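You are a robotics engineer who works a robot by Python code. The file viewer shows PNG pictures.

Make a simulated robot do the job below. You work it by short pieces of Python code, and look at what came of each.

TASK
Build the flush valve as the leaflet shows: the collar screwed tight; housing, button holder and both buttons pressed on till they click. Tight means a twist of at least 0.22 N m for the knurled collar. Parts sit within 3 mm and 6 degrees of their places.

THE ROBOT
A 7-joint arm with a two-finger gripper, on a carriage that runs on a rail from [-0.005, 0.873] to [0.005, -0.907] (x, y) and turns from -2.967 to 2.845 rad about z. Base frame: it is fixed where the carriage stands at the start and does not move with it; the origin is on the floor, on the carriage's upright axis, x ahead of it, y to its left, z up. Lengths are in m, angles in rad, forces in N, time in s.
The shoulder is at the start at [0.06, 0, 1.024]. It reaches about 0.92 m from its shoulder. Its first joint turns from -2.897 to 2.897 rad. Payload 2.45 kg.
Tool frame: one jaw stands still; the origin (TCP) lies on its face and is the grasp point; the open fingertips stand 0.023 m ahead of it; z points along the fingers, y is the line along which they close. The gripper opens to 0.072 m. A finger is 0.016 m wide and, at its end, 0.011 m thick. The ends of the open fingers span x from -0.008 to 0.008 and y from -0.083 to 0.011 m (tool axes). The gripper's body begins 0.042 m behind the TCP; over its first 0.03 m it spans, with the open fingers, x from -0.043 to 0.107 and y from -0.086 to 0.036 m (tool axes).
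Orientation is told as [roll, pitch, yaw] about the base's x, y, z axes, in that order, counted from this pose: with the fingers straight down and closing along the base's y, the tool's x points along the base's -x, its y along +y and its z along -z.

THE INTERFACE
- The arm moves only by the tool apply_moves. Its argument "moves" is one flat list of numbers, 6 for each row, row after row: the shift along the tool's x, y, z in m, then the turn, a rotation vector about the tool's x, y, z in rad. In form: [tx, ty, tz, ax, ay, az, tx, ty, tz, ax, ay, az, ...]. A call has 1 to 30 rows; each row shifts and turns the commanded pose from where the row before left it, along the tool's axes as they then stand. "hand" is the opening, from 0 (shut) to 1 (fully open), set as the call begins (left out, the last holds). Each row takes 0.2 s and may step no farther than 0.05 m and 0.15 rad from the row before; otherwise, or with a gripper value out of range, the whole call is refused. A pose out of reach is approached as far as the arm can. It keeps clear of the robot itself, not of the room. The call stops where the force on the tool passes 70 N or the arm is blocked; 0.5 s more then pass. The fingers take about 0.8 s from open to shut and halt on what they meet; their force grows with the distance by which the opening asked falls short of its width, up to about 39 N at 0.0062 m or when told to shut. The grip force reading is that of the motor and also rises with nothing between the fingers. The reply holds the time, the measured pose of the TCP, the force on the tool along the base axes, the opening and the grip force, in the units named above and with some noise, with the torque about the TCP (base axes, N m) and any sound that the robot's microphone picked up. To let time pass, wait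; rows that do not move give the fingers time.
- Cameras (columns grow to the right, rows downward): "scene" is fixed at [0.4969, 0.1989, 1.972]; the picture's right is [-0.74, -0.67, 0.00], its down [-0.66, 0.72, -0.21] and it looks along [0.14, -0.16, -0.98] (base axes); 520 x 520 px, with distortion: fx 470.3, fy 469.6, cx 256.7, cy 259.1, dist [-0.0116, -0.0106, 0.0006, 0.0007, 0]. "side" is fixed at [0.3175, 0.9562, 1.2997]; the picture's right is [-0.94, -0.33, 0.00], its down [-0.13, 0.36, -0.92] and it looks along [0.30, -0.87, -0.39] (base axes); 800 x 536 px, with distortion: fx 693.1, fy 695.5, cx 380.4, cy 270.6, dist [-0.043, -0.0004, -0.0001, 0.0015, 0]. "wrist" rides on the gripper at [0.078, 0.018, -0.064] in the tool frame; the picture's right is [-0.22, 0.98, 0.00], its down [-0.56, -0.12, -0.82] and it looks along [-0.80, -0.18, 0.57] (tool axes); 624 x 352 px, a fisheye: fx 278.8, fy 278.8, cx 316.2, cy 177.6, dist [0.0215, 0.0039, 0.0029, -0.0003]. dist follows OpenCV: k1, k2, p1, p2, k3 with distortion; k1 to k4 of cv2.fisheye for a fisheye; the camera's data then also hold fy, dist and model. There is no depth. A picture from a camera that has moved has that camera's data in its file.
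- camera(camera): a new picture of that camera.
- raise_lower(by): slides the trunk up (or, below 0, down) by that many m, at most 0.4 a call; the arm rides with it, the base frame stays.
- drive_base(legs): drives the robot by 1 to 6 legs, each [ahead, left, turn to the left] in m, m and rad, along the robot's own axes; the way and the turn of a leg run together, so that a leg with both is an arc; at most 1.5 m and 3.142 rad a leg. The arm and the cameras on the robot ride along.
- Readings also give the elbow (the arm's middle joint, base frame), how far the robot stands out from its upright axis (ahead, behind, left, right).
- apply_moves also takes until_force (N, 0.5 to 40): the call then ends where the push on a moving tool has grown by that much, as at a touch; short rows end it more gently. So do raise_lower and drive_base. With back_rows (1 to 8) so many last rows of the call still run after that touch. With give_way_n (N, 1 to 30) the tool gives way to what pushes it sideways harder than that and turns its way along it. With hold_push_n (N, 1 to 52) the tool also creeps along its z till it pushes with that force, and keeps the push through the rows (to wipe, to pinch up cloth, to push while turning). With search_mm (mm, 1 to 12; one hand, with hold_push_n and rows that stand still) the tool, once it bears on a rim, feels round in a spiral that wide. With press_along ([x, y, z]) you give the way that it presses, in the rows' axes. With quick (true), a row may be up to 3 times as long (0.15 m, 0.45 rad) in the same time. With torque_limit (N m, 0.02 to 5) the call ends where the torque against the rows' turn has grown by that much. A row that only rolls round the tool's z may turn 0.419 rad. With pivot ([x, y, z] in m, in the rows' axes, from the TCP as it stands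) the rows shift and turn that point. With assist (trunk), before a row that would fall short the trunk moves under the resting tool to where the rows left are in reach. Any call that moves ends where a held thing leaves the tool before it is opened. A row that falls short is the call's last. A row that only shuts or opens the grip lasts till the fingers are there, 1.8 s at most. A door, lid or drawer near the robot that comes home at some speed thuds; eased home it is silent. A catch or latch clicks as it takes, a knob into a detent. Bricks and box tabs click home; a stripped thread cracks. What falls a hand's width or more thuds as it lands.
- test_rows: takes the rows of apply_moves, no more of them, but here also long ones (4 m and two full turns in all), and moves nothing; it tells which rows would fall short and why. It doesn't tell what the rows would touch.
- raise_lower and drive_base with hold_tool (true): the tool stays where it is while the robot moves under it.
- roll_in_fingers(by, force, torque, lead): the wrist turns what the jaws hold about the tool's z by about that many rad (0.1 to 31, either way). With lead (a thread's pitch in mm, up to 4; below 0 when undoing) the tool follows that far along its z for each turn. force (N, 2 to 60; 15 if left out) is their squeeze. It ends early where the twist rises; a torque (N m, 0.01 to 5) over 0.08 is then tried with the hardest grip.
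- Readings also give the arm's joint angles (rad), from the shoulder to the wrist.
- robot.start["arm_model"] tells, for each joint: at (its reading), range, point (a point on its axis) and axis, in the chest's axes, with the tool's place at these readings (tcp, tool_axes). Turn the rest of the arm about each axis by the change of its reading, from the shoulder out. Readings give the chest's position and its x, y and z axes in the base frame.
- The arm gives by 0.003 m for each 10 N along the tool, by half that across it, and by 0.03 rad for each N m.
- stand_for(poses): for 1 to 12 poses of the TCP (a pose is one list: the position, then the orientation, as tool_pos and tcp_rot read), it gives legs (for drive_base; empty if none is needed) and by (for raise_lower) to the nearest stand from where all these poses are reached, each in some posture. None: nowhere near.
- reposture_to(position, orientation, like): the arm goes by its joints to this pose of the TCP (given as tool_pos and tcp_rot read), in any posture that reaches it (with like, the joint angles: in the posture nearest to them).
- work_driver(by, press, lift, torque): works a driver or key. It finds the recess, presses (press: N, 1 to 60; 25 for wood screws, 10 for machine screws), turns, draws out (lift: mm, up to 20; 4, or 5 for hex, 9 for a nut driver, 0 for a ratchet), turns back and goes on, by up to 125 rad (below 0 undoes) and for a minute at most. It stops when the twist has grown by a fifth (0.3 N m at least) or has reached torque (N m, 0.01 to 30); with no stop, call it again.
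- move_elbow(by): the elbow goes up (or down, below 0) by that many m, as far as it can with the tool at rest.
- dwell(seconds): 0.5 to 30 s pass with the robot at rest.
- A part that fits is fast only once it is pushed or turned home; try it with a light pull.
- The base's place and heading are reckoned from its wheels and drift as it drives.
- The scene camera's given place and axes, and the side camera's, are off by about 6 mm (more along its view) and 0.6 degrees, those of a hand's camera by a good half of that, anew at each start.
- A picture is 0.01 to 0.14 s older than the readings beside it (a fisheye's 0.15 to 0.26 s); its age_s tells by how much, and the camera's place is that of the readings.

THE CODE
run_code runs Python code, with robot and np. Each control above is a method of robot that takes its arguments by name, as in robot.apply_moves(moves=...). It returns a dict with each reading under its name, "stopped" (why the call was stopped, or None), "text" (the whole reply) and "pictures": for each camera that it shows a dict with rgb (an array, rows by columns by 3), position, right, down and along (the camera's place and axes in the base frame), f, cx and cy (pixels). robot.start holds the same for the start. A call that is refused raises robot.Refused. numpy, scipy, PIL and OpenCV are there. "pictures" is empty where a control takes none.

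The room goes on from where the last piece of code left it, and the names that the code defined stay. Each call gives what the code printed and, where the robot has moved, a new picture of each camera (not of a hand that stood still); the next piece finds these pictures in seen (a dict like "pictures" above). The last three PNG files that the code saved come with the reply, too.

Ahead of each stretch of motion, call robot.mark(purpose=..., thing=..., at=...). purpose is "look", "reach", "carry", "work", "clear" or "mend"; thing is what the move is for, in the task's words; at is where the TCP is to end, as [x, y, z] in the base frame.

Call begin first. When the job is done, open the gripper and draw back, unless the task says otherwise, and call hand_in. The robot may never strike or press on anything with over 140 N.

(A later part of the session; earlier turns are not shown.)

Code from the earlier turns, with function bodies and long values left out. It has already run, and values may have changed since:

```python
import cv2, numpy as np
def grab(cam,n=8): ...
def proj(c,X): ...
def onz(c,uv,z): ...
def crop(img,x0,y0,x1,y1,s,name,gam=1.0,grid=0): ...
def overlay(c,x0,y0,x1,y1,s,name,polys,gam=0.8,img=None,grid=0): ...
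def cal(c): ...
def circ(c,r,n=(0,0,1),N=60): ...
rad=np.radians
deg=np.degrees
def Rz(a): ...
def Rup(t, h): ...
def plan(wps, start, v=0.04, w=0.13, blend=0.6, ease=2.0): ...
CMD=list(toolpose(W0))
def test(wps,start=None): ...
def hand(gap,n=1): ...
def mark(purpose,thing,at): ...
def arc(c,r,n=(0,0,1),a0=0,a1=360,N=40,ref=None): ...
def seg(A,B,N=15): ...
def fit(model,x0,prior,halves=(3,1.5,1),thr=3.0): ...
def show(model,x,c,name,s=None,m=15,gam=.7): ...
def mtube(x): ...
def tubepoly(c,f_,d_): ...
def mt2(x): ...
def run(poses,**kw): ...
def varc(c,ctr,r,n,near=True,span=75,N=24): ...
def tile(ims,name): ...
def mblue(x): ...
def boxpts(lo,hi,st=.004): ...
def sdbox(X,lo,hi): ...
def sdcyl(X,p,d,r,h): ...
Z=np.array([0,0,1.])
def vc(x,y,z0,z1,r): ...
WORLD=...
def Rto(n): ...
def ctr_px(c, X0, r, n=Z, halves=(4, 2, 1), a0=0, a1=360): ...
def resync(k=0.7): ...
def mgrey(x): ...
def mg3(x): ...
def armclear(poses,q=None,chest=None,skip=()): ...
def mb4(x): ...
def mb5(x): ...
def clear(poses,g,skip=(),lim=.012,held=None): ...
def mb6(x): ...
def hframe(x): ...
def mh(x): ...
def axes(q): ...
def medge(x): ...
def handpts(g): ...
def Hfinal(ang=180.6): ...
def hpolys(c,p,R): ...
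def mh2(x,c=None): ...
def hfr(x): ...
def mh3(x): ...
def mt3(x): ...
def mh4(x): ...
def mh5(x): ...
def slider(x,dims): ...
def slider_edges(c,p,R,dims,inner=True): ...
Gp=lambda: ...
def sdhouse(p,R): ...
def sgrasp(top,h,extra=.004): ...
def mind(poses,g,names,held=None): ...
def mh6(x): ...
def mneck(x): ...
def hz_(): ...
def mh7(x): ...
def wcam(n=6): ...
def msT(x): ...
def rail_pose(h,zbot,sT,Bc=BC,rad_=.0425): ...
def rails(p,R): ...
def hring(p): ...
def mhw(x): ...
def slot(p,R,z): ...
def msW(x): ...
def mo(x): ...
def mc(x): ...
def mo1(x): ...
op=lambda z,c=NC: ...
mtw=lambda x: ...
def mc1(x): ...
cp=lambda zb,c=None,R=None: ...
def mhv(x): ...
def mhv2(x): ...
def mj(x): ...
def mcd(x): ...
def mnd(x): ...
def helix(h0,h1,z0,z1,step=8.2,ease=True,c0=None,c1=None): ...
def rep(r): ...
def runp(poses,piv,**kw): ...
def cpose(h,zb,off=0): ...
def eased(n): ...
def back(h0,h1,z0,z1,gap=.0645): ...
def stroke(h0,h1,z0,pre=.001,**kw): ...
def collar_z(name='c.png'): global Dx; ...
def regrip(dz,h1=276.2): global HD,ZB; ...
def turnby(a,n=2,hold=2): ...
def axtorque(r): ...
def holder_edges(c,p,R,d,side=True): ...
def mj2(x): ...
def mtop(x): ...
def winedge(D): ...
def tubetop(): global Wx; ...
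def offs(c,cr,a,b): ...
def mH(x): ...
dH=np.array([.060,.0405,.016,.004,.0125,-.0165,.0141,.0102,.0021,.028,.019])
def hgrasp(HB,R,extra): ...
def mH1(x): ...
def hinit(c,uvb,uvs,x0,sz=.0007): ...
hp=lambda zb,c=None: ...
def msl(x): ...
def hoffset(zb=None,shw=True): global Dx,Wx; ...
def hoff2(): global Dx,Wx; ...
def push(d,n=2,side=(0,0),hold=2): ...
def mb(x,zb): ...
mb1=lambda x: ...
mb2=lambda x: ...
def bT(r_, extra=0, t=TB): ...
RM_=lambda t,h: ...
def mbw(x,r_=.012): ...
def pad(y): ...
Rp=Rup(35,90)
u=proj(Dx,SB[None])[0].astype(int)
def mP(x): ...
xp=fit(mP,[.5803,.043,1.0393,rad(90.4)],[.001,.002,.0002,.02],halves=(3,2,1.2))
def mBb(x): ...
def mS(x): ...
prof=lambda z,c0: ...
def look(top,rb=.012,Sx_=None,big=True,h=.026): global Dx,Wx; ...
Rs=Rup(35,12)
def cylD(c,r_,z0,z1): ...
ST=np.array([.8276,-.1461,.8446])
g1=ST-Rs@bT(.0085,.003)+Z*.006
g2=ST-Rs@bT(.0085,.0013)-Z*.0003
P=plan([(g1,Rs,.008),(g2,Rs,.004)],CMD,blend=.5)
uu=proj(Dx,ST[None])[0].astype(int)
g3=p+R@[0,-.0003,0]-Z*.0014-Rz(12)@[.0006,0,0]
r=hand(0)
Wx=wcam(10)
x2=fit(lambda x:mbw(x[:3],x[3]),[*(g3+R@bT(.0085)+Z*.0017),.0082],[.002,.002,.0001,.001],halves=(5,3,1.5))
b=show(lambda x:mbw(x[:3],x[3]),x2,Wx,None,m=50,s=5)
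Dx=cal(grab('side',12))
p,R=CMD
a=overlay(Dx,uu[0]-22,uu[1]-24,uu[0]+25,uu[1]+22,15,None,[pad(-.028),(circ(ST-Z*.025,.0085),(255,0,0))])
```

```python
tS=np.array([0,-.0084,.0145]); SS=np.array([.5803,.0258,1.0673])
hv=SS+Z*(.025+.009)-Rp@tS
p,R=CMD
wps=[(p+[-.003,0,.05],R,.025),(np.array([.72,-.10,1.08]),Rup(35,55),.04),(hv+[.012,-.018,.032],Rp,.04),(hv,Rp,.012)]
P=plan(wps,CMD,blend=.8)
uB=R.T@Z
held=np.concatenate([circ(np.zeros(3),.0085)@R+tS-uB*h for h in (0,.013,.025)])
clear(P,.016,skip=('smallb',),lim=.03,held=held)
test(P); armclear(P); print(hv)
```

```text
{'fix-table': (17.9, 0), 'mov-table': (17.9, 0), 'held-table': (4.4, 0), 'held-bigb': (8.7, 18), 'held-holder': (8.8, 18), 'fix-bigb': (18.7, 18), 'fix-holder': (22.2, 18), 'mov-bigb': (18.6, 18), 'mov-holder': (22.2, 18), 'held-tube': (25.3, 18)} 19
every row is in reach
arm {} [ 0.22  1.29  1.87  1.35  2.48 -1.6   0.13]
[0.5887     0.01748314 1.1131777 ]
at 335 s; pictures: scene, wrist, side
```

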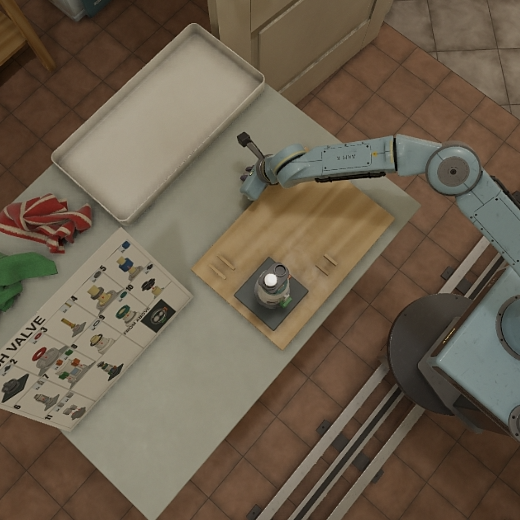

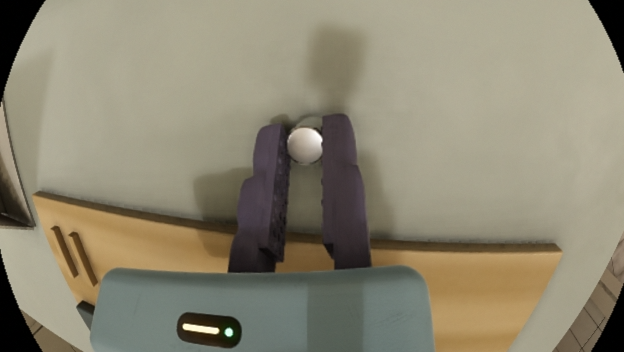

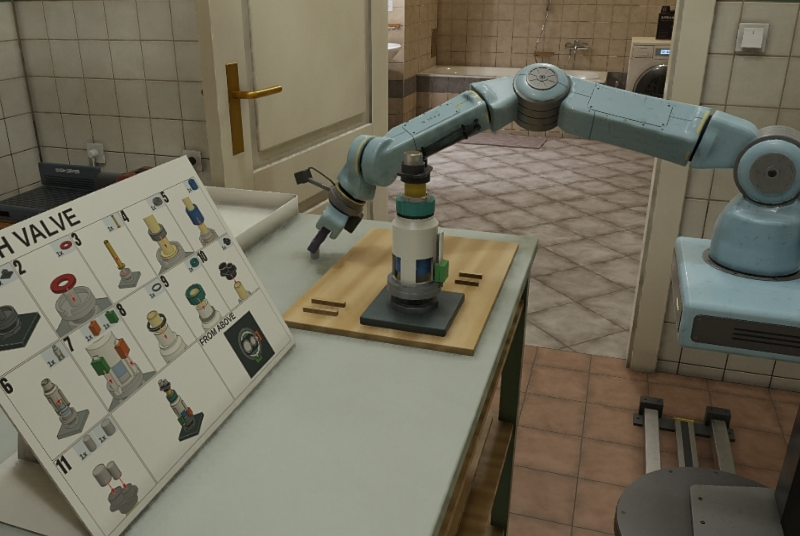

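```python
mark('carry','small button',hv-Z*.021)
r=run(P+[P[-1]]*2)
def mP2(x):
    o=x[:3]; Rh=Rz(deg(x[3])); c=o+Rh@[dH[4],0,dH[9]]; s=o+Rh@[dH[5],0,dH[9]]
    return [(Wx,seg(o+Rh@[.03,-.010,.016],o+Rh@[.03,-.002,.016],10)),(Wx,seg(o+Rh@[.0195,-.0203,.016],o+Rh@[0,-.0203,.016],20)),(Wx,arc(o+Rh@[.021,-.0113,.016],.009,Z,0,80,12,[1,0,0])),(Wx,seg(o+Rh@[0,.0203,.016],o+Rh@[-.006,.0203,.016],8))]
def look2():
    global Wx,Dx,xp
    Wx=wcam(14); Dx=cal(grab('side',16)); top=CMD[0]+CMD[1]@tS
    x0=np.array([.5803,.0423,1.0393,rad(90.2)])
    a=overlay(Wx,255,35,365,175,6,None,[X for c,(X,T) in mP2(x0)]+[circ(SS,dH[7]),circ(SS,dH[7]+dH[8]),circ(np.array([.5803,.0548,1.0813]),.012),(circ(top-Z*.025,.0085),(255,0,0))],gam=.45)
    a2=overlay(Wx,255,35,365,175,6,None,[],gam=.45)
    tile([a,a2],'a.png')
    overlay(Dx,u[0]-20,u[1]-34,u[0]+28,u[1]+22,16,'b.png',[circ(SS,.0113),circ(top-Z*.025,.0085)],gam=.55)
look2()
```

```text
time_s: 338.9 | tool_pos: [0.5873, 0.0185, 1.1141] | tcp_rot: [-0.002, 0.612, -1.568] | wrist_force: [-0.4, -0.7, 0.1] | mean force: [0.2, 0.11, 0.2] | moment: [-0.02, 0.03, 0.05] | finger_gap: 0.015 | grasp_force: 38.6 | joint angles: [0.246, 1.152, 1.676, 1.351, 2.621, -1.414, -0.04] | joints allow a turn about the tool's z of: [3.142, -3.665] | chest position: [0.0022, -0.3058, 1.021]
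  meas [0.5879 0.0188 1.1148] err mm [-0.8  1.3  1.6] deg [0.2  0.08 0.12]
at 339 s; pictures: scene, wrist, side, a.png, b.png
```

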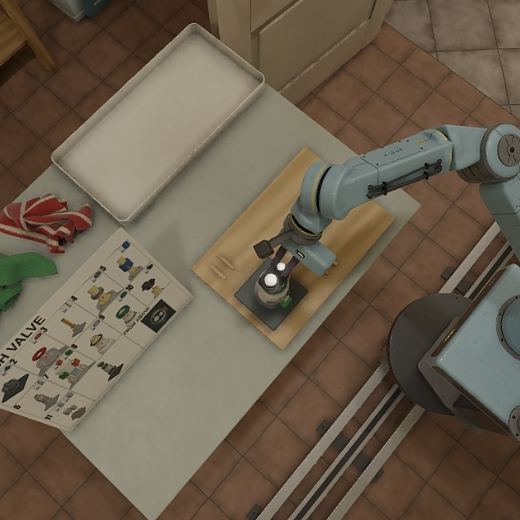

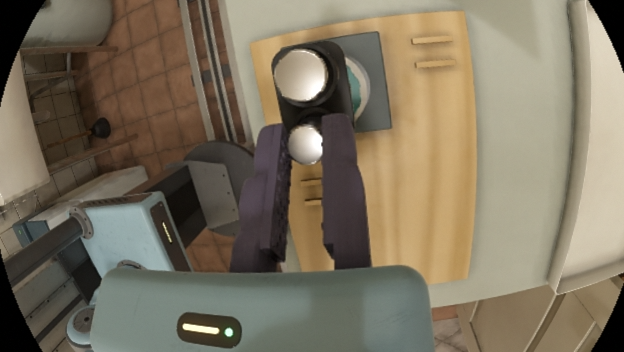

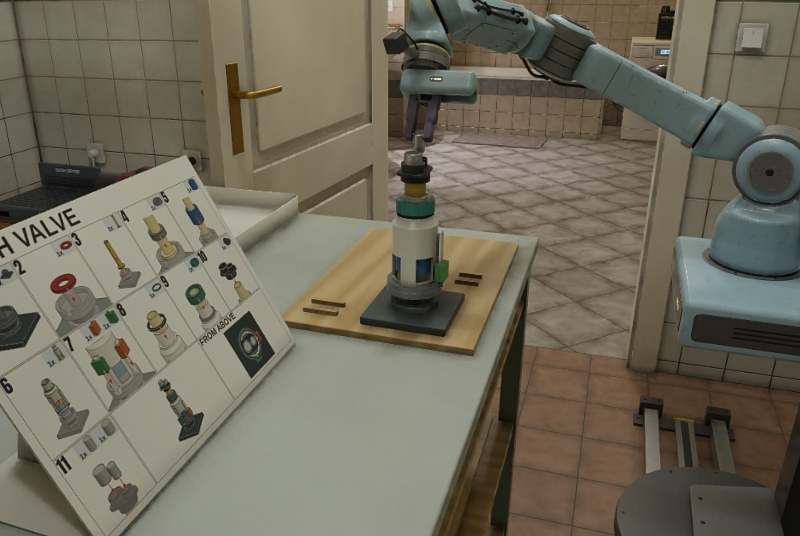

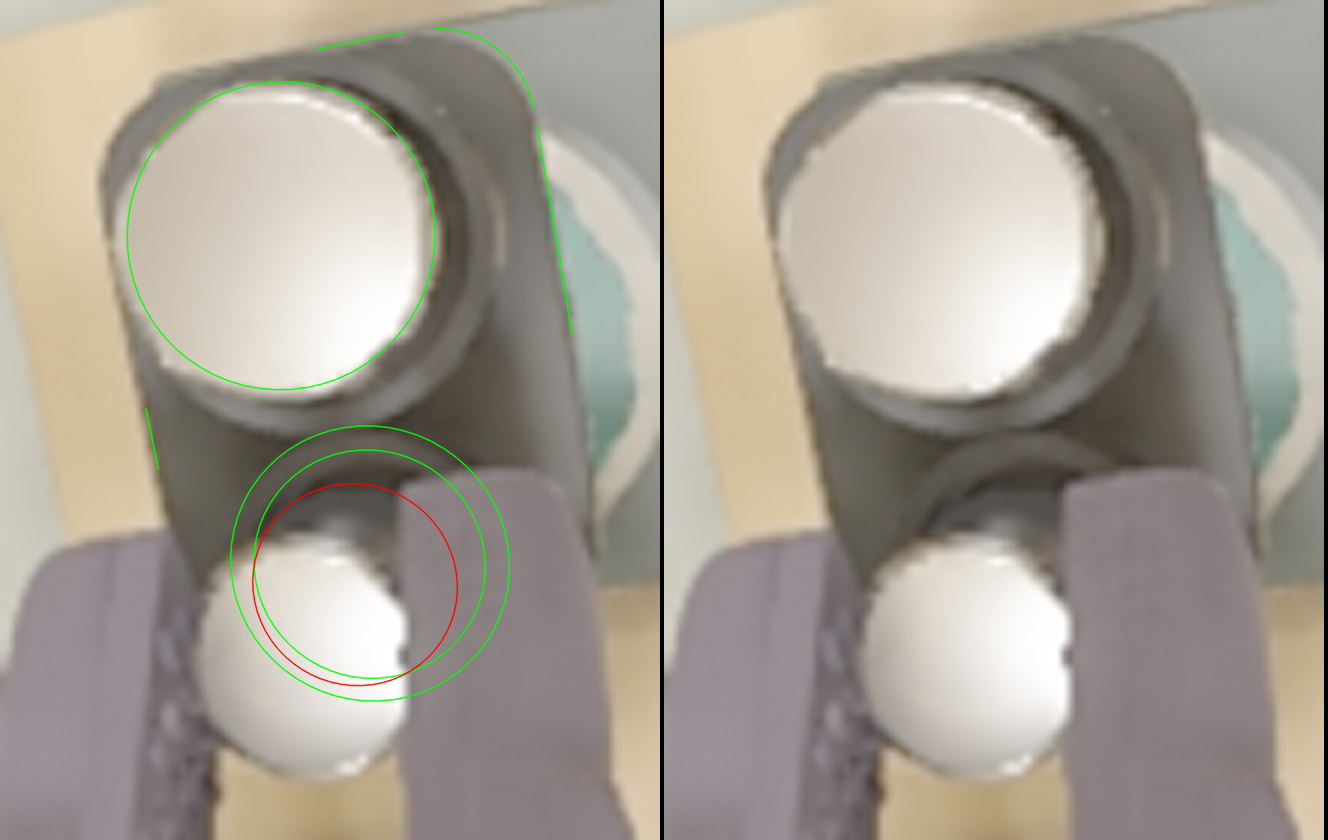

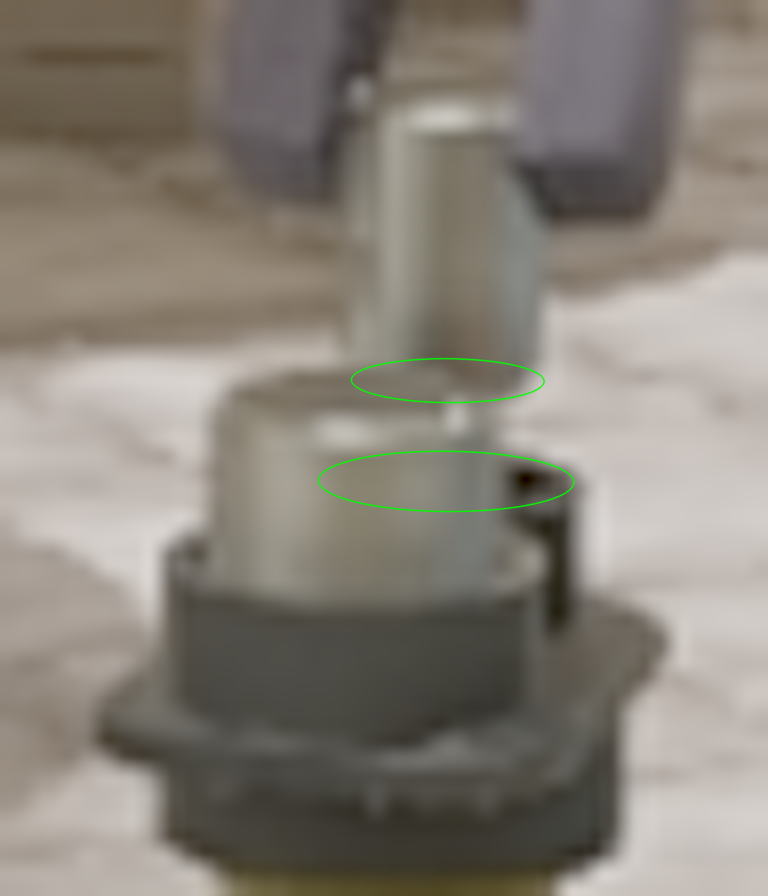

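```python
xp=fit(mP2,[.5803,.0423,1.0393,rad(90.2)],[.002,.002,.0005,.02],halves=(3,2,1.2)); print(xp[:3]+Rz(deg(xp[3]))@[dH[5],0,dH[9]],deg(xp[3]))
p,R=CMD; s=np.array([-.0005,-.0005,0])
mark('work','small button',p+s-Z*.021)
P=[(p+s-Z*d,R) for d in (.003,.006,.008,.009,.010,.011,.012,.013,.0142,.0155)]
r=run(P,until_force=3)
print(r['stopped'],r.get('heard'))
r=run([tuple(CMD)]*2); print(r.get('mean force'),r.get('heard')); F=np.array(r['mean force'])
look2()
```

```text
fit [0.5806 0.0423 1.0425 1.5903] sd [0.0001 0.0001 0.0005 0.0076] med px 0.12 n [10, 20, 8, 8]
[0.58089281 0.02575409 1.07048294] 91.11663132162973
time_s: 341.4 | tool_pos: [0.5861, 0.0183, 1.099] | tcp_rot: [-0.002, 0.612, -1.567] | wrist_force: [0.0, 0.0, -0.1] | moment: [0.0, -0.01, 0.04] | finger_gap: 0.015 | grasp_force: 39.0 | joint angles: [0.258, 1.169, 1.665, 1.386, 2.592, -1.377, -0.044] | joints allow a turn about the tool's z of: [3.316, -3.665] | chest position: [0.0023, -0.3058, 1.021]
  meas [0.5878 0.0196 1.0986] err mm [-0.4  2.6  1. ] deg [0.24 0.08 0.16]
None None
time_s: 341.8 | tool_pos: [0.5861, 0.0182, 1.0989] | tcp_rot: [-0.002, 0.612, -1.567] | wrist_force: [-0.8, 0.4, -0.6] | mean force: [0.17, 0.5, 0.53] | moment: [-0.02, -0.01, -0.03] | finger_gap: 0.015 | grasp_force: 38.6 | joint angles: [0.258, 1.169, 1.665, 1.386, 2.592, -1.377, -0.044] | joints allow a turn about the tool's z of: [3.316, -3.665] | chest position: [0.0023, -0.3058, 1.021]
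  meas [0.5878 0.0195 1.0985] err mm [-0.4  2.5  0.8] deg [0.24 0.08 0.16]
[0.17, 0.5, 0.53] None
at 342 s; pictures: scene, wrist, side, a.png, b.png
```

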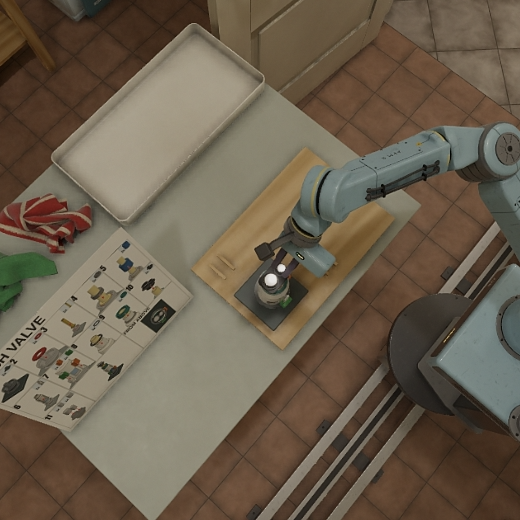

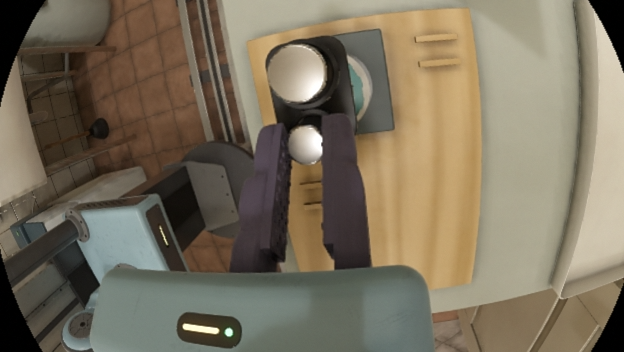

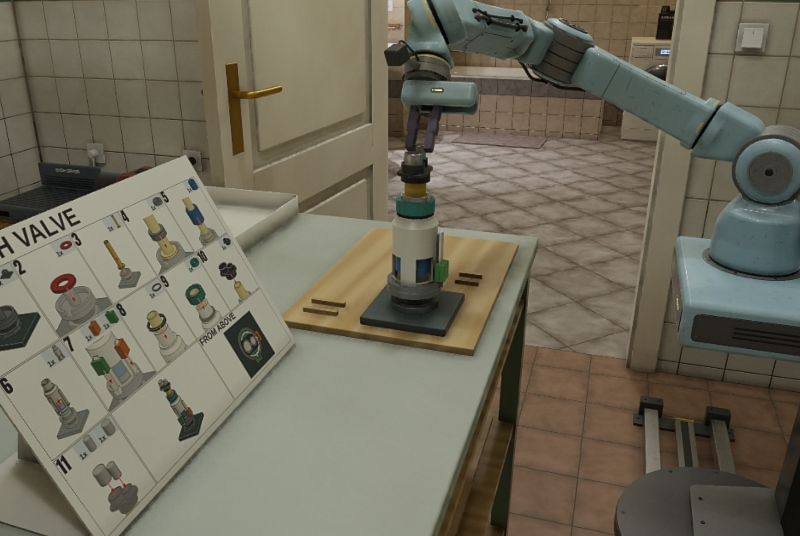

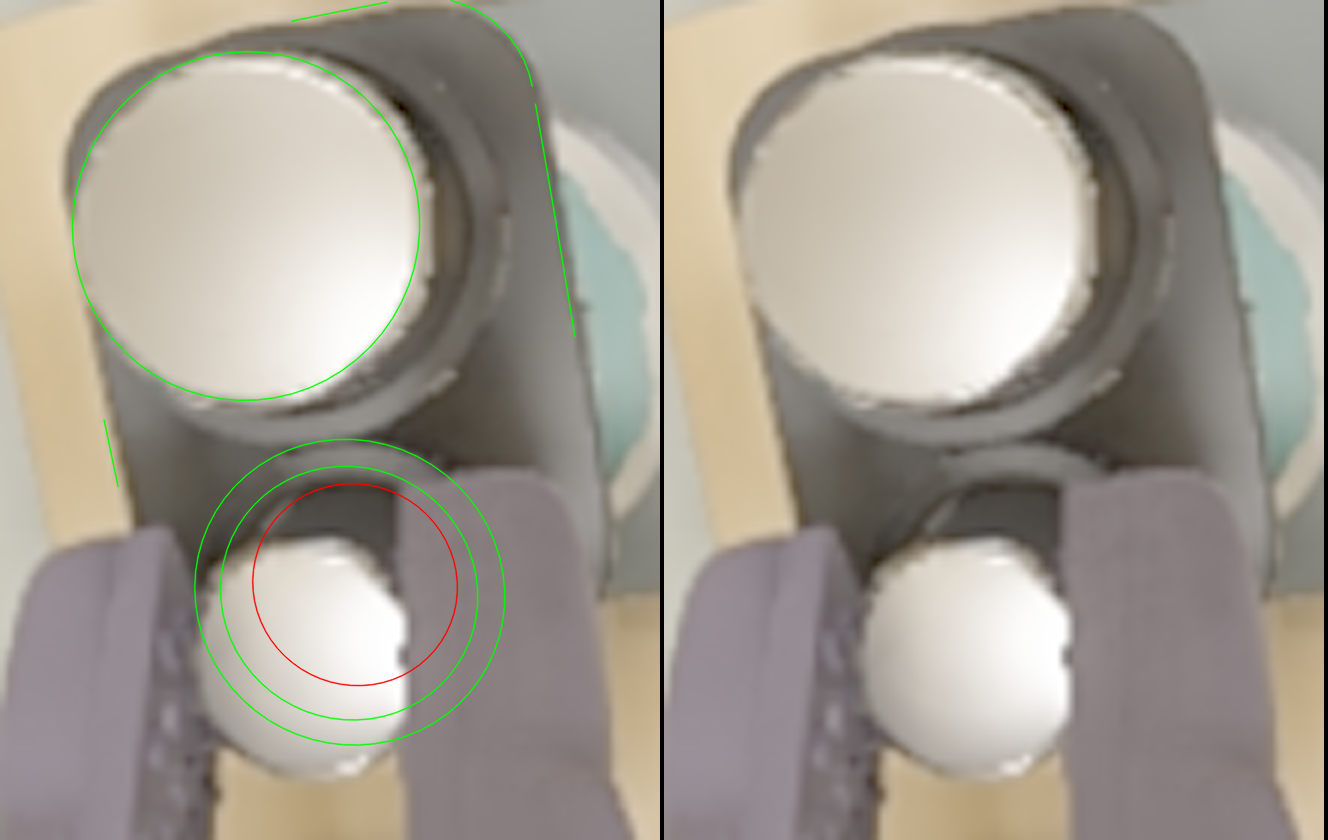

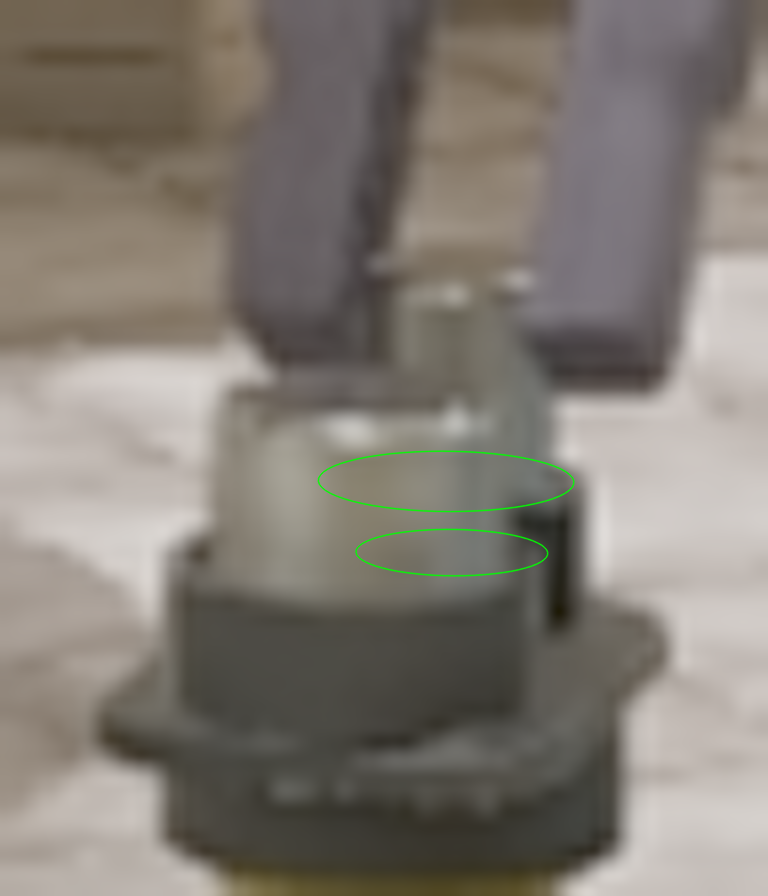

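```python
for i in range(8):
    sd=np.clip(F[:2]*.00025,-.0005,.0005)*(np.abs(F[:2])>.6)+(np.array([.0004,0]) if i==0 else 0)
    r=push(.003 if i==0 else .0015,n=2 if i==0 else 1,side=sd,hold=2)
    F=np.array(r['mean force'])
    if r.get('heard') or F[2]>9 or r['stopped']: break
```

```text
time_s: 342.7 | tool_pos: [0.588, 0.0163, 1.0957] | tcp_rot: [-0.003, 0.613, -1.567] | wrist_force: [-0.1, 0.6, 0.0] | mean force: [0.28, 0.21, -0.26] | moment: [0.03, -0.01, -0.01] | finger_gap: 0.015 | grasp_force: 38.7 | joint angles: [0.26, 1.175, 1.662, 1.391, 2.587, -1.372, -0.047] | joints allow a turn about the tool's z of: [3.316, -3.665] | chest position: [0.0023, -0.3058, 1.021]
  meas [0.5878 0.0186 1.0962] err mm [-0.8  1.6  1.6] deg [0.23 0.02 0.15]
>> None [0.28, 0.21, -0.26] [0.03, -0.01, -0.01] z 1.0957 1.0962 cmd 1.0947
time_s: 343.6 | tool_pos: [0.5868, 0.0163, 1.0955] | tcp_rot: [0.004, 0.609, -1.565] | wrist_force: [-0.7, 1.1, 1.5] | mean force: [0.03, 0.17, 1.05] | moment: [0.06, 0.03, 0.0] | finger_gap: 0.015 | grasp_force: 38.7 | joint angles: [0.26, 1.173, 1.66, 1.395, 2.581, -1.368, -0.045] | joints allow a turn about the tool's z of: [3.316, -3.665] | chest position: [0.0023, -0.3059, 1.021]
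  meas [0.5881 0.0166 1.0941] err mm [-0.5 -0.3  0.9] deg [-0.07 -0.3   0.16]
>> None [0.03, 0.17, 1.05] [0.06, 0.03, 0.0] z 1.0955 1.0941 cmd 1.0932
time_s: 344.3 | tool_pos: [0.5865, 0.016, 1.094] | tcp_rot: [0.006, 0.609, -1.564] | wrist_force: [1.1, 1.6, 1.2] | mean force: [0.25, 0.69, 1.44] | moment: [0.08, -0.05, 0.0] | finger_gap: 0.015 | grasp_force: 38.7 | joint angles: [0.262, 1.173, 1.66, 1.398, 2.576, -1.365, -0.047] | joints allow a turn about the tool's z of: [3.316, -3.665] | chest position: [0.0023, -0.3058, 1.021] | heard: snap
  meas [0.5871 0.0174 1.0939] err mm [-1.5  0.4  2.2] deg [ 0.02 -0.34  0.13]
>> snap [0.25, 0.69, 1.44] [0.08, -0.05, 0.0] z 1.094 1.0939 cmd 1.0917
at 344 s; pictures: scene, wrist, side
```

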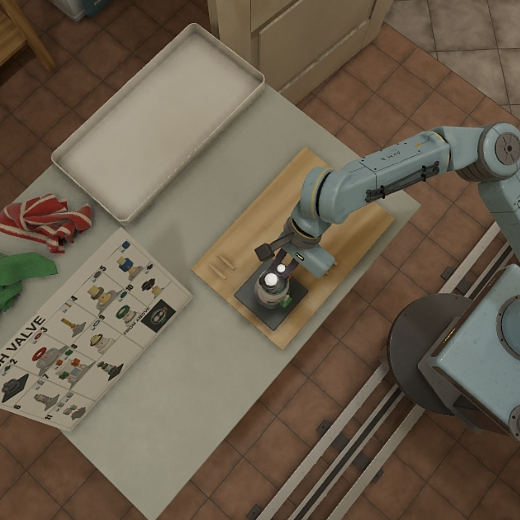

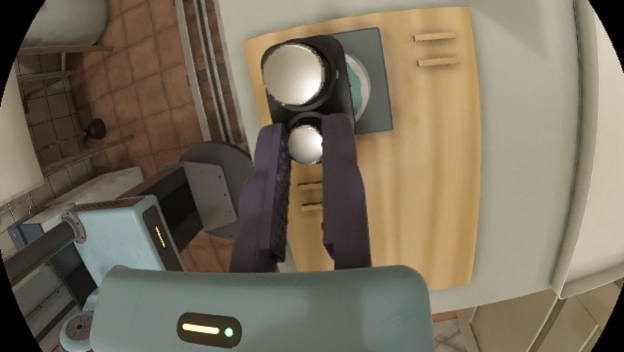

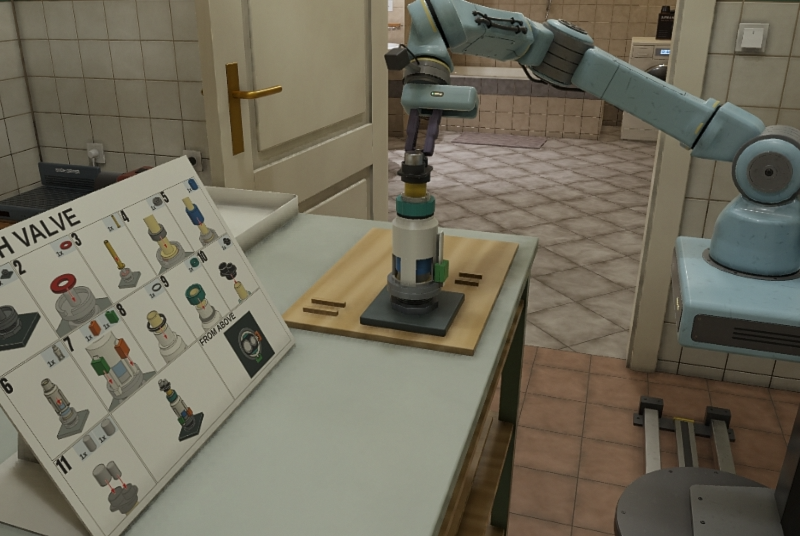

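```python
r=push(.001,n=1,side=(0,.0002),hold=2); F=np.array(r['mean force'])
if not r.get('heard'):
  for i,d in enumerate([.0018,.0008,.0006,.0006,.0006]):
    r=push(-d,n=1,side=np.clip(F[:2]*.0002,-.0004,.0004)*(np.abs(F[:2])>.7),hold=3)
    F=np.array(r['mean force'])
    if r.get('heard') or F[2]<-.9 or r['stopped']: break
```

```text
time_s: 345.0 | tool_pos: [0.5865, 0.016, 1.0939] | tcp_rot: [0.006, 0.609, -1.564] | wrist_force: [0.4, 0.5, 2.0] | mean force: [0.72, 0.3, 2.6] | moment: [0.07, -0.03, -0.01] | finger_gap: 0.015 | grasp_force: 39.1 | joint angles: [0.262, 1.173, 1.658, 1.398, 2.576, -1.365, -0.047] | joints allow a turn about the tool's z of: [3.316, -3.665] | chest position: [0.0022, -0.3059, 1.021]
  meas [0.5871 0.0173 1.0939] err mm [-1.5  0.1  3.3] deg [ 0.01 -0.32  0.12]
>> None [0.72, 0.3, 2.6] [0.07, -0.03, -0.01] z 1.0939 1.0939 cmd 1.0907
time_s: 345.9 | tool_pos: [0.5866, 0.0161, 1.094] | tcp_rot: [0.007, 0.607, -1.563] | wrist_force: [-0.2, 0.6, -0.4] | mean force: [0.26, 0.2, 0.49] | moment: [0.0, -0.06, -0.02] | finger_gap: 0.015 | grasp_force: 39.1 | joint angles: [0.26, 1.173, 1.658, 1.396, 2.578, -1.367, -0.045] | joints allow a turn about the tool's z of: [3.316, -3.665] | chest position: [0.0023, -0.3058, 1.021]
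  meas [0.5872 0.0175 1.094 ] err mm [-1.6  0.3  1.5] deg [-0.07 -0.3   0.13]
>> None [0.26, 0.2, 0.49] [0.0, -0.06, -0.02] z 1.094 1.094 cmd 1.0925
time_s: 346.8 | tool_pos: [0.5867, 0.0163, 1.0943] | tcp_rot: [0.006, 0.606, -1.564] | wrist_force: [0.0, -0.5, -2.5] | mean force: [-0.36, -0.12, -2.2] | moment: [-0.07, 0.03, 0.01] | finger_gap: 0.015 | grasp_force: 38.8 | joint angles: [0.258, 1.171, 1.656, 1.393, 2.58, -1.37, -0.045] | joints allow a turn about the tool's z of: [3.316, -3.665] | chest position: [0.0024, -0.3058, 1.021]
  meas [0.5872 0.019  1.094 ] err mm [-1.5  1.8  0.7] deg [-0.2  -0.21  0.14]
>> None [-0.36, -0.12, -2.2] [-0.07, 0.03, 0.01] z 1.0943 1.094 cmd 1.0933
at 347 s; pictures: scene, wrist, side
```

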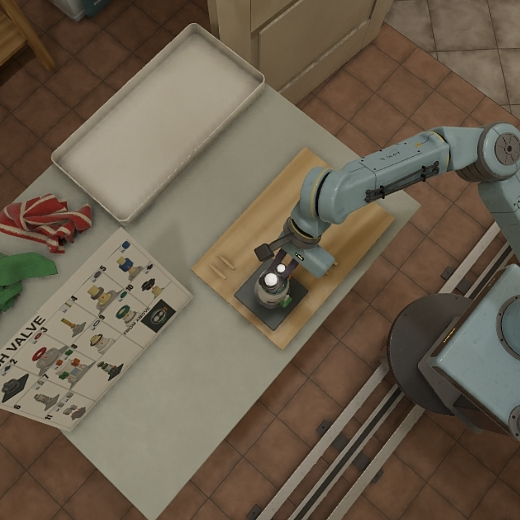

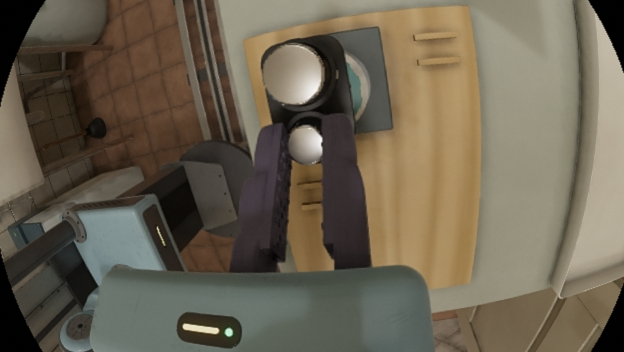

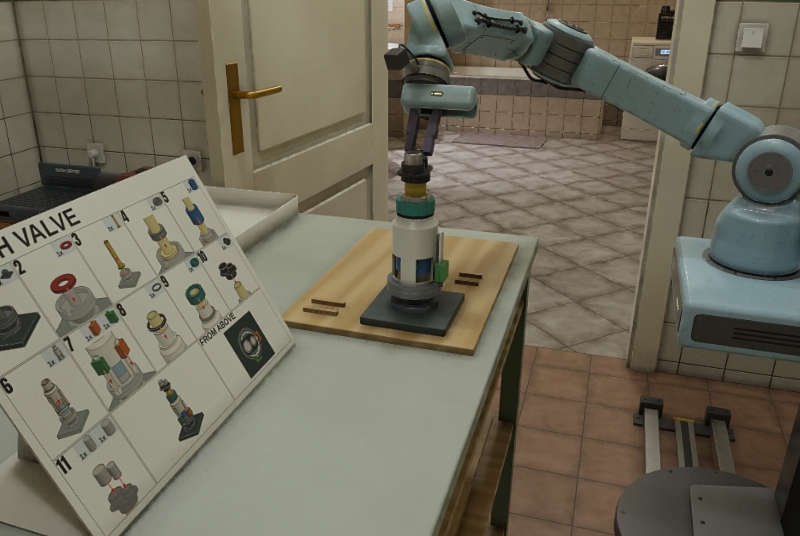

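```python
p,R=CMD; end=p+[.01,-.09,.11]
mark('clear','small button',end)
r=push(.0013,n=1,side=(.0002,0),hold=1); h1=r.get('heard')
r=hand(.027); print(h1,r.get('heard'),r.get('mean force'))
if not (h1 or r.get('heard')):
    p,R=CMD
    P=[(p+[.0035,0,0],R),(p+[.0045,-.0005,.001],R)]+plan([(p+[.005,-.003,.032],R,.012),(end,R,.03)],(p+[.0045,-.0005,.001],R),blend=.6)
    WORLD['smallb']=cylD(SS,.0085,1.055,1.0813)
    clear(P,.027,lim=.01)
    r=run(P+[P[-1]]); print(r.get('heard'),r['stopped'])
```

```text
time_s: 347.3 | tool_pos: [0.587, 0.0158, 1.0941] | tcp_rot: [0.009, 0.606, -1.562] | wrist_force: [1.1, -0.1, 1.2] | moment: [0.0, -0.07, 0.0] | finger_gap: 0.015 | grasp_force: 39.1 | joint angles: [0.262, 1.171, 1.658, 1.401, 2.574, -1.363, -0.045] | joints allow a turn about the tool's z of: [3.316, -3.665] | chest position: [0.0023, -0.3059, 1.0211]
  meas [0.5867 0.0184 1.0938] err mm [-2.2  1.3  1.8] deg [-0.02 -0.5   0.14]
>> None None [0.0, -0.07, 0.0] z 1.0941 1.0938 cmd 1.092
time_s: 348.0 | tool_pos: [0.5872, 0.0157, 1.0937] | tcp_rot: [0.007, 0.613, -1.564] | wrist_force: [0.5, 0.2, 0.0] | mean force: [0.52, 0.03, 0.65] | moment: [-0.02, -0.05, -0.01] | finger_gap: 0.027 | grasp_force: 0.1 | joint angles: [0.264, 1.175, 1.66, 1.403, 2.576, -1.36, -0.047] | joints allow a turn about the tool's z of: [3.316, -3.665] | chest position: [0.0024, -0.3059, 1.021]
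  meas [0.5868 0.0189 1.0931] err mm [-2.2  1.8  1.2] deg [ 0.16 -0.4   0.15]
None None [0.52, 0.03, 0.65]
{'fix-bigb': (9.8, 0), 'fix-smallb': (3.7, 0), 'fix-holder': (1.0, 0), 'mov-smallb': (5.3, 2), 'mov-holder': (1.0, 0)} 11
time_s: 350.7 | tool_pos: [0.5958, -0.0711, 1.2051] | tcp_rot: [0.007, 0.613, -1.564] | wrist_force: [-0.8, -0.5, 0.4] | moment: [0.0, 0.02, -0.02] | finger_gap: 0.027 | grasp_force: 0.1 | joint angles: [0.363, 1.11, 1.876, 1.22, 2.793, -1.758, 0.017] | joints allow a turn about the tool's z of: [2.967, -3.665] | chest position: [0.0021, -0.3056, 1.0196]
  meas [ 0.5982 -0.0701  1.2067] err mm [-0.5  2.7  3.4] deg [ 0.18 -0.25  0.2 ]
None None
at 351 s; pictures: scene, wrist, side
```

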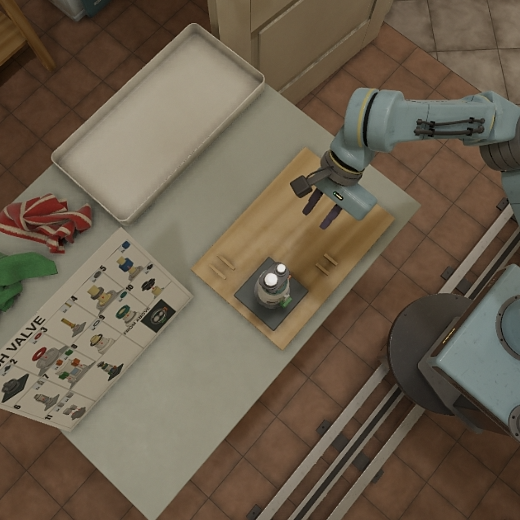

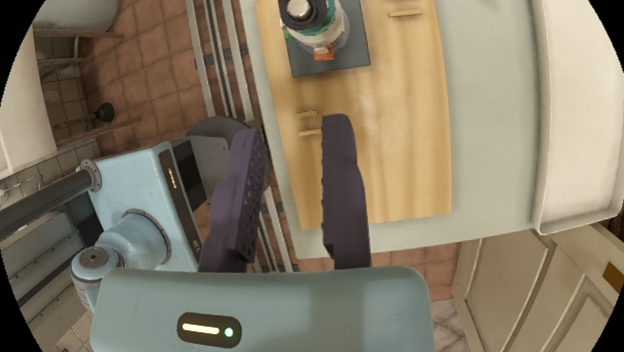

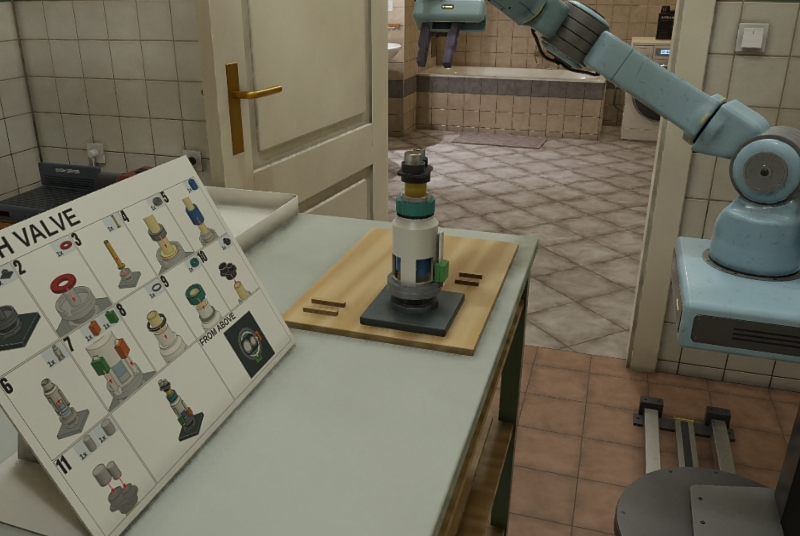

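```python
collar_z(None); Dx=cal(grab('side',24)); Sx=cal(grab('scene',24)); Wx=wcam(14)
print('window edge',winedge(Dx))
B1=np.array([.58,.0553,1.0808]); B2=np.array([.58,.0263,1.0808])
a=crop(Dx,355,135,470,340,5,None,.75)
b=crop(Dx,140,365,220,450,10,None,.75)
tile([a,b],'a.png')
a=overlay(Sx,235,250,310,325,9,None,[circ(B1,.012),circ(B2,.0085)])
b=crop(Sx,130,290,185,345,12,None,.7)
c=crop(Wx,265,0,380,85,7,None,.7)
tile([a,b,c],'b.png')
def cen(c,X,rad_):
    uv=proj(c,X[None])[0]; g=c['f32'].mean(2); yy,xx=np.mgrid[:g.shape[0],:g.shape[1]]
    for _ in range(4):
        w=np.clip(g-110,0,60)*(np.hypot(xx-uv[0],yy-uv[1])<rad_); uv=np.array([(w*xx).sum(),(w*yy).sum()])/w.sum()
    return uv
q1=np.ravel(onz(Sx,cen(Sx,B1,8),1.0808)); q2=np.ravel(onz(Sx,cen(Sx,B2,6),1.0808)); print(q1,q2,'yaw',deg(np.arctan2(*(q1-q2)[1::-1])),'dist',np.linalg.norm(q1-q2))
overlay(Dx,u[0]-24,u[1]-22,u[0]+28,u[1]+60,11,'c.png',[circ(B1,.012),circ(B2,.0085)],gam=.6);
```

```text
>> teal from 0.9948 to 1.0134
window edge (-0.2, 0.64)
[0.57988145 0.05414841 1.0808    ] [0.58015634 0.02449085 1.0808    ] yaw 90.53104544917309 dist 0.029658833734724523
at 351 s; pictures: a.png, c.png
```

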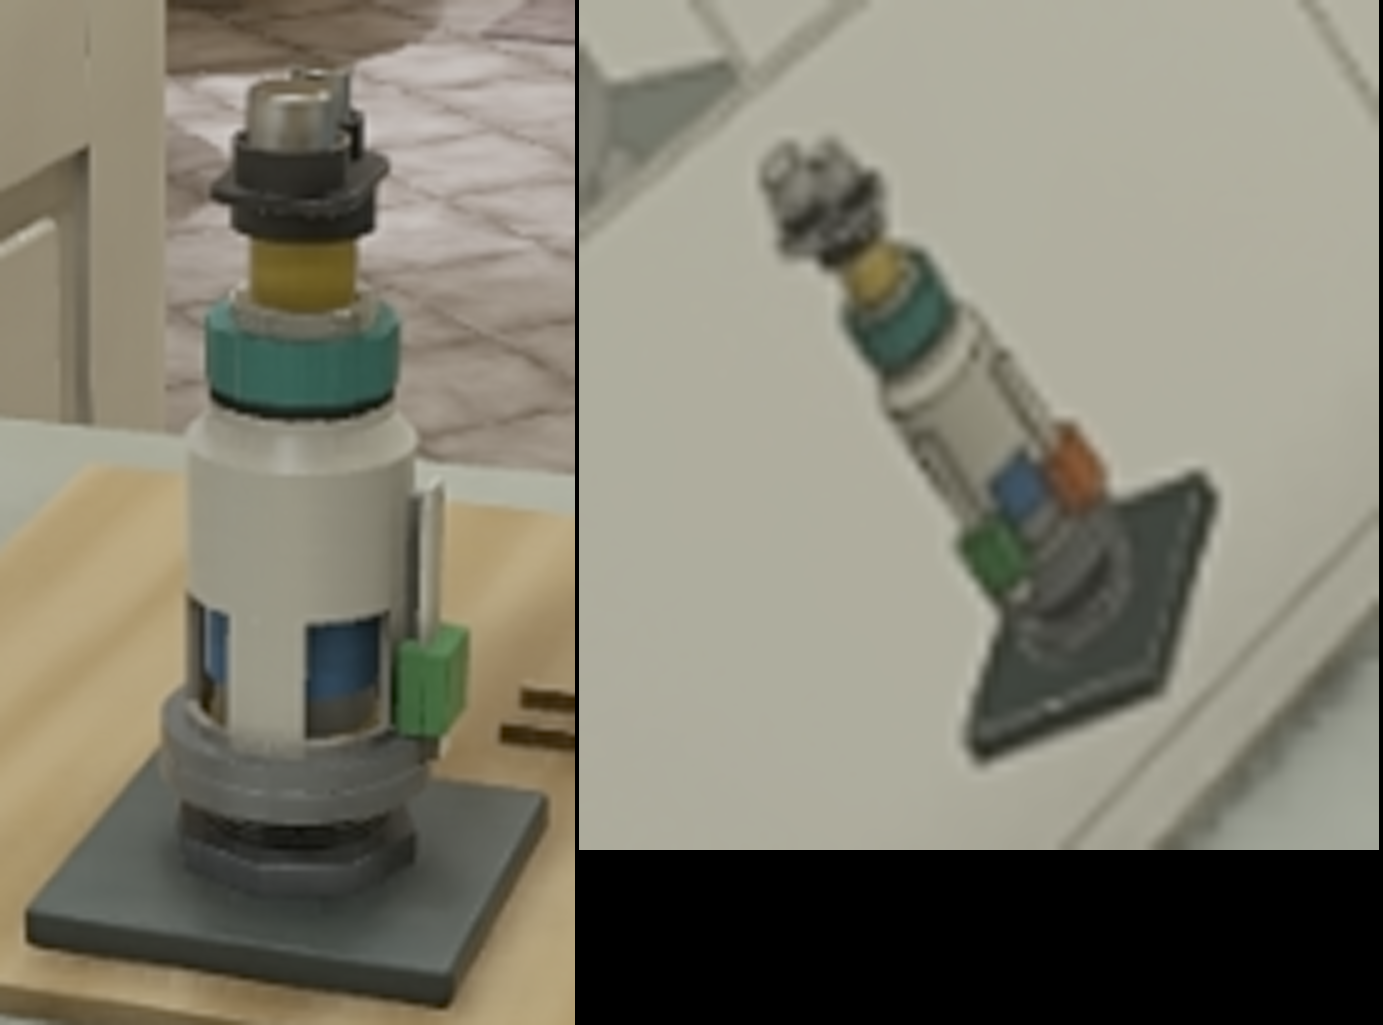

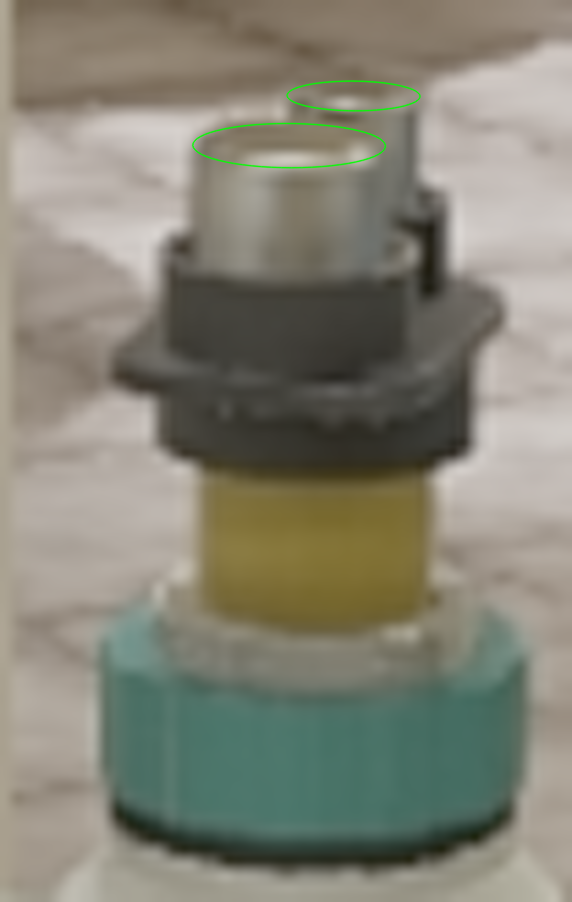

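```python
a=crop(Sx,235,250,310,325,9,None,.75)
b=crop(Dx,215,305,285,385,9,None,.7)
tile([a,b],'top.png')
crop(Wx,265,0,380,85,8,'wr.png',.7); crop(Sx,130,290,185,345,14,'lf.png',.7);
```

```text
at 351 s; pictures: top.png, wr.png, lf.png
```

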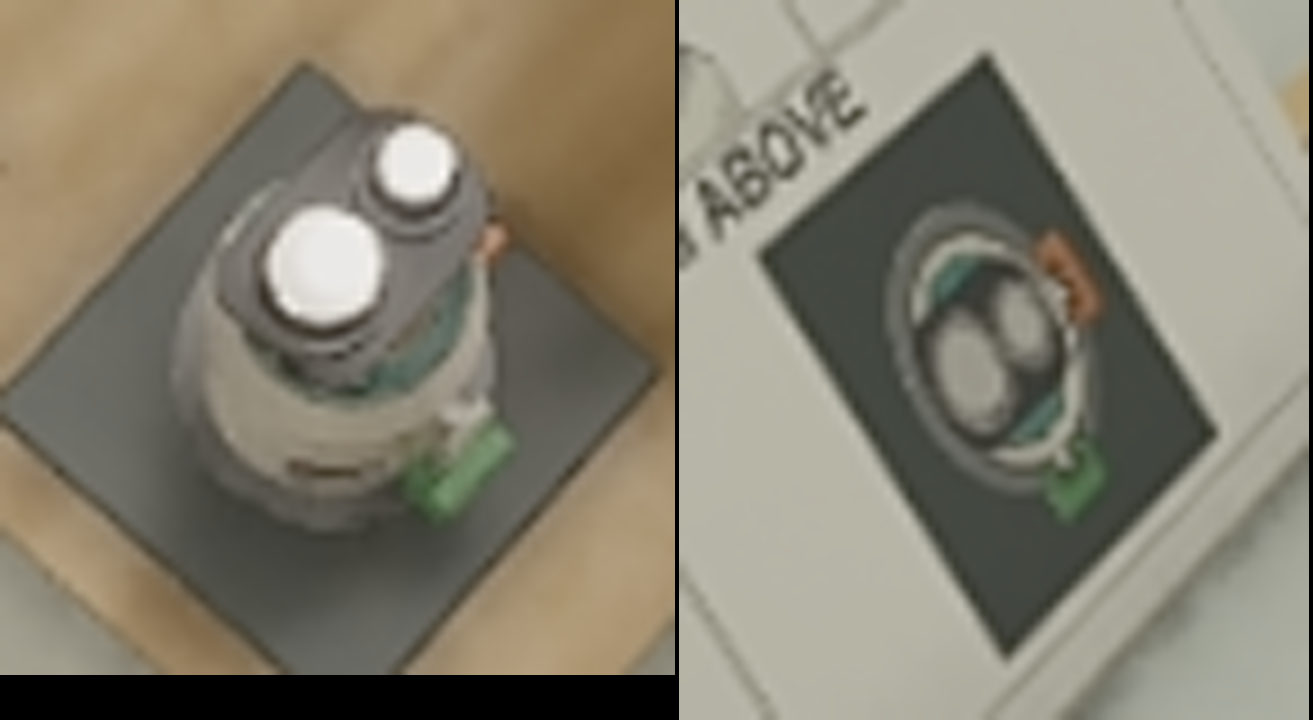

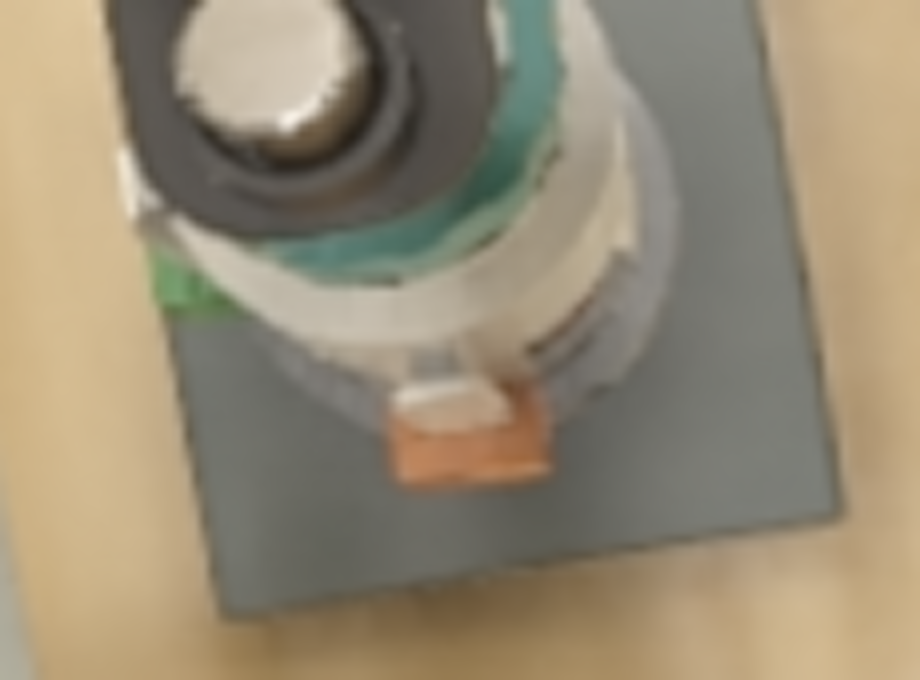

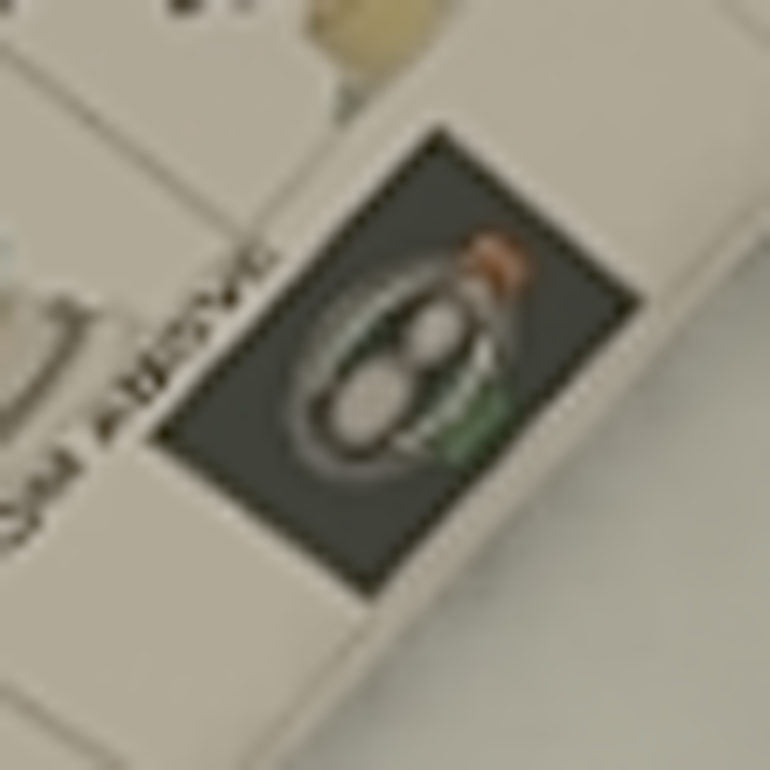

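Request:
hand_in()

```text
Handed in.
```

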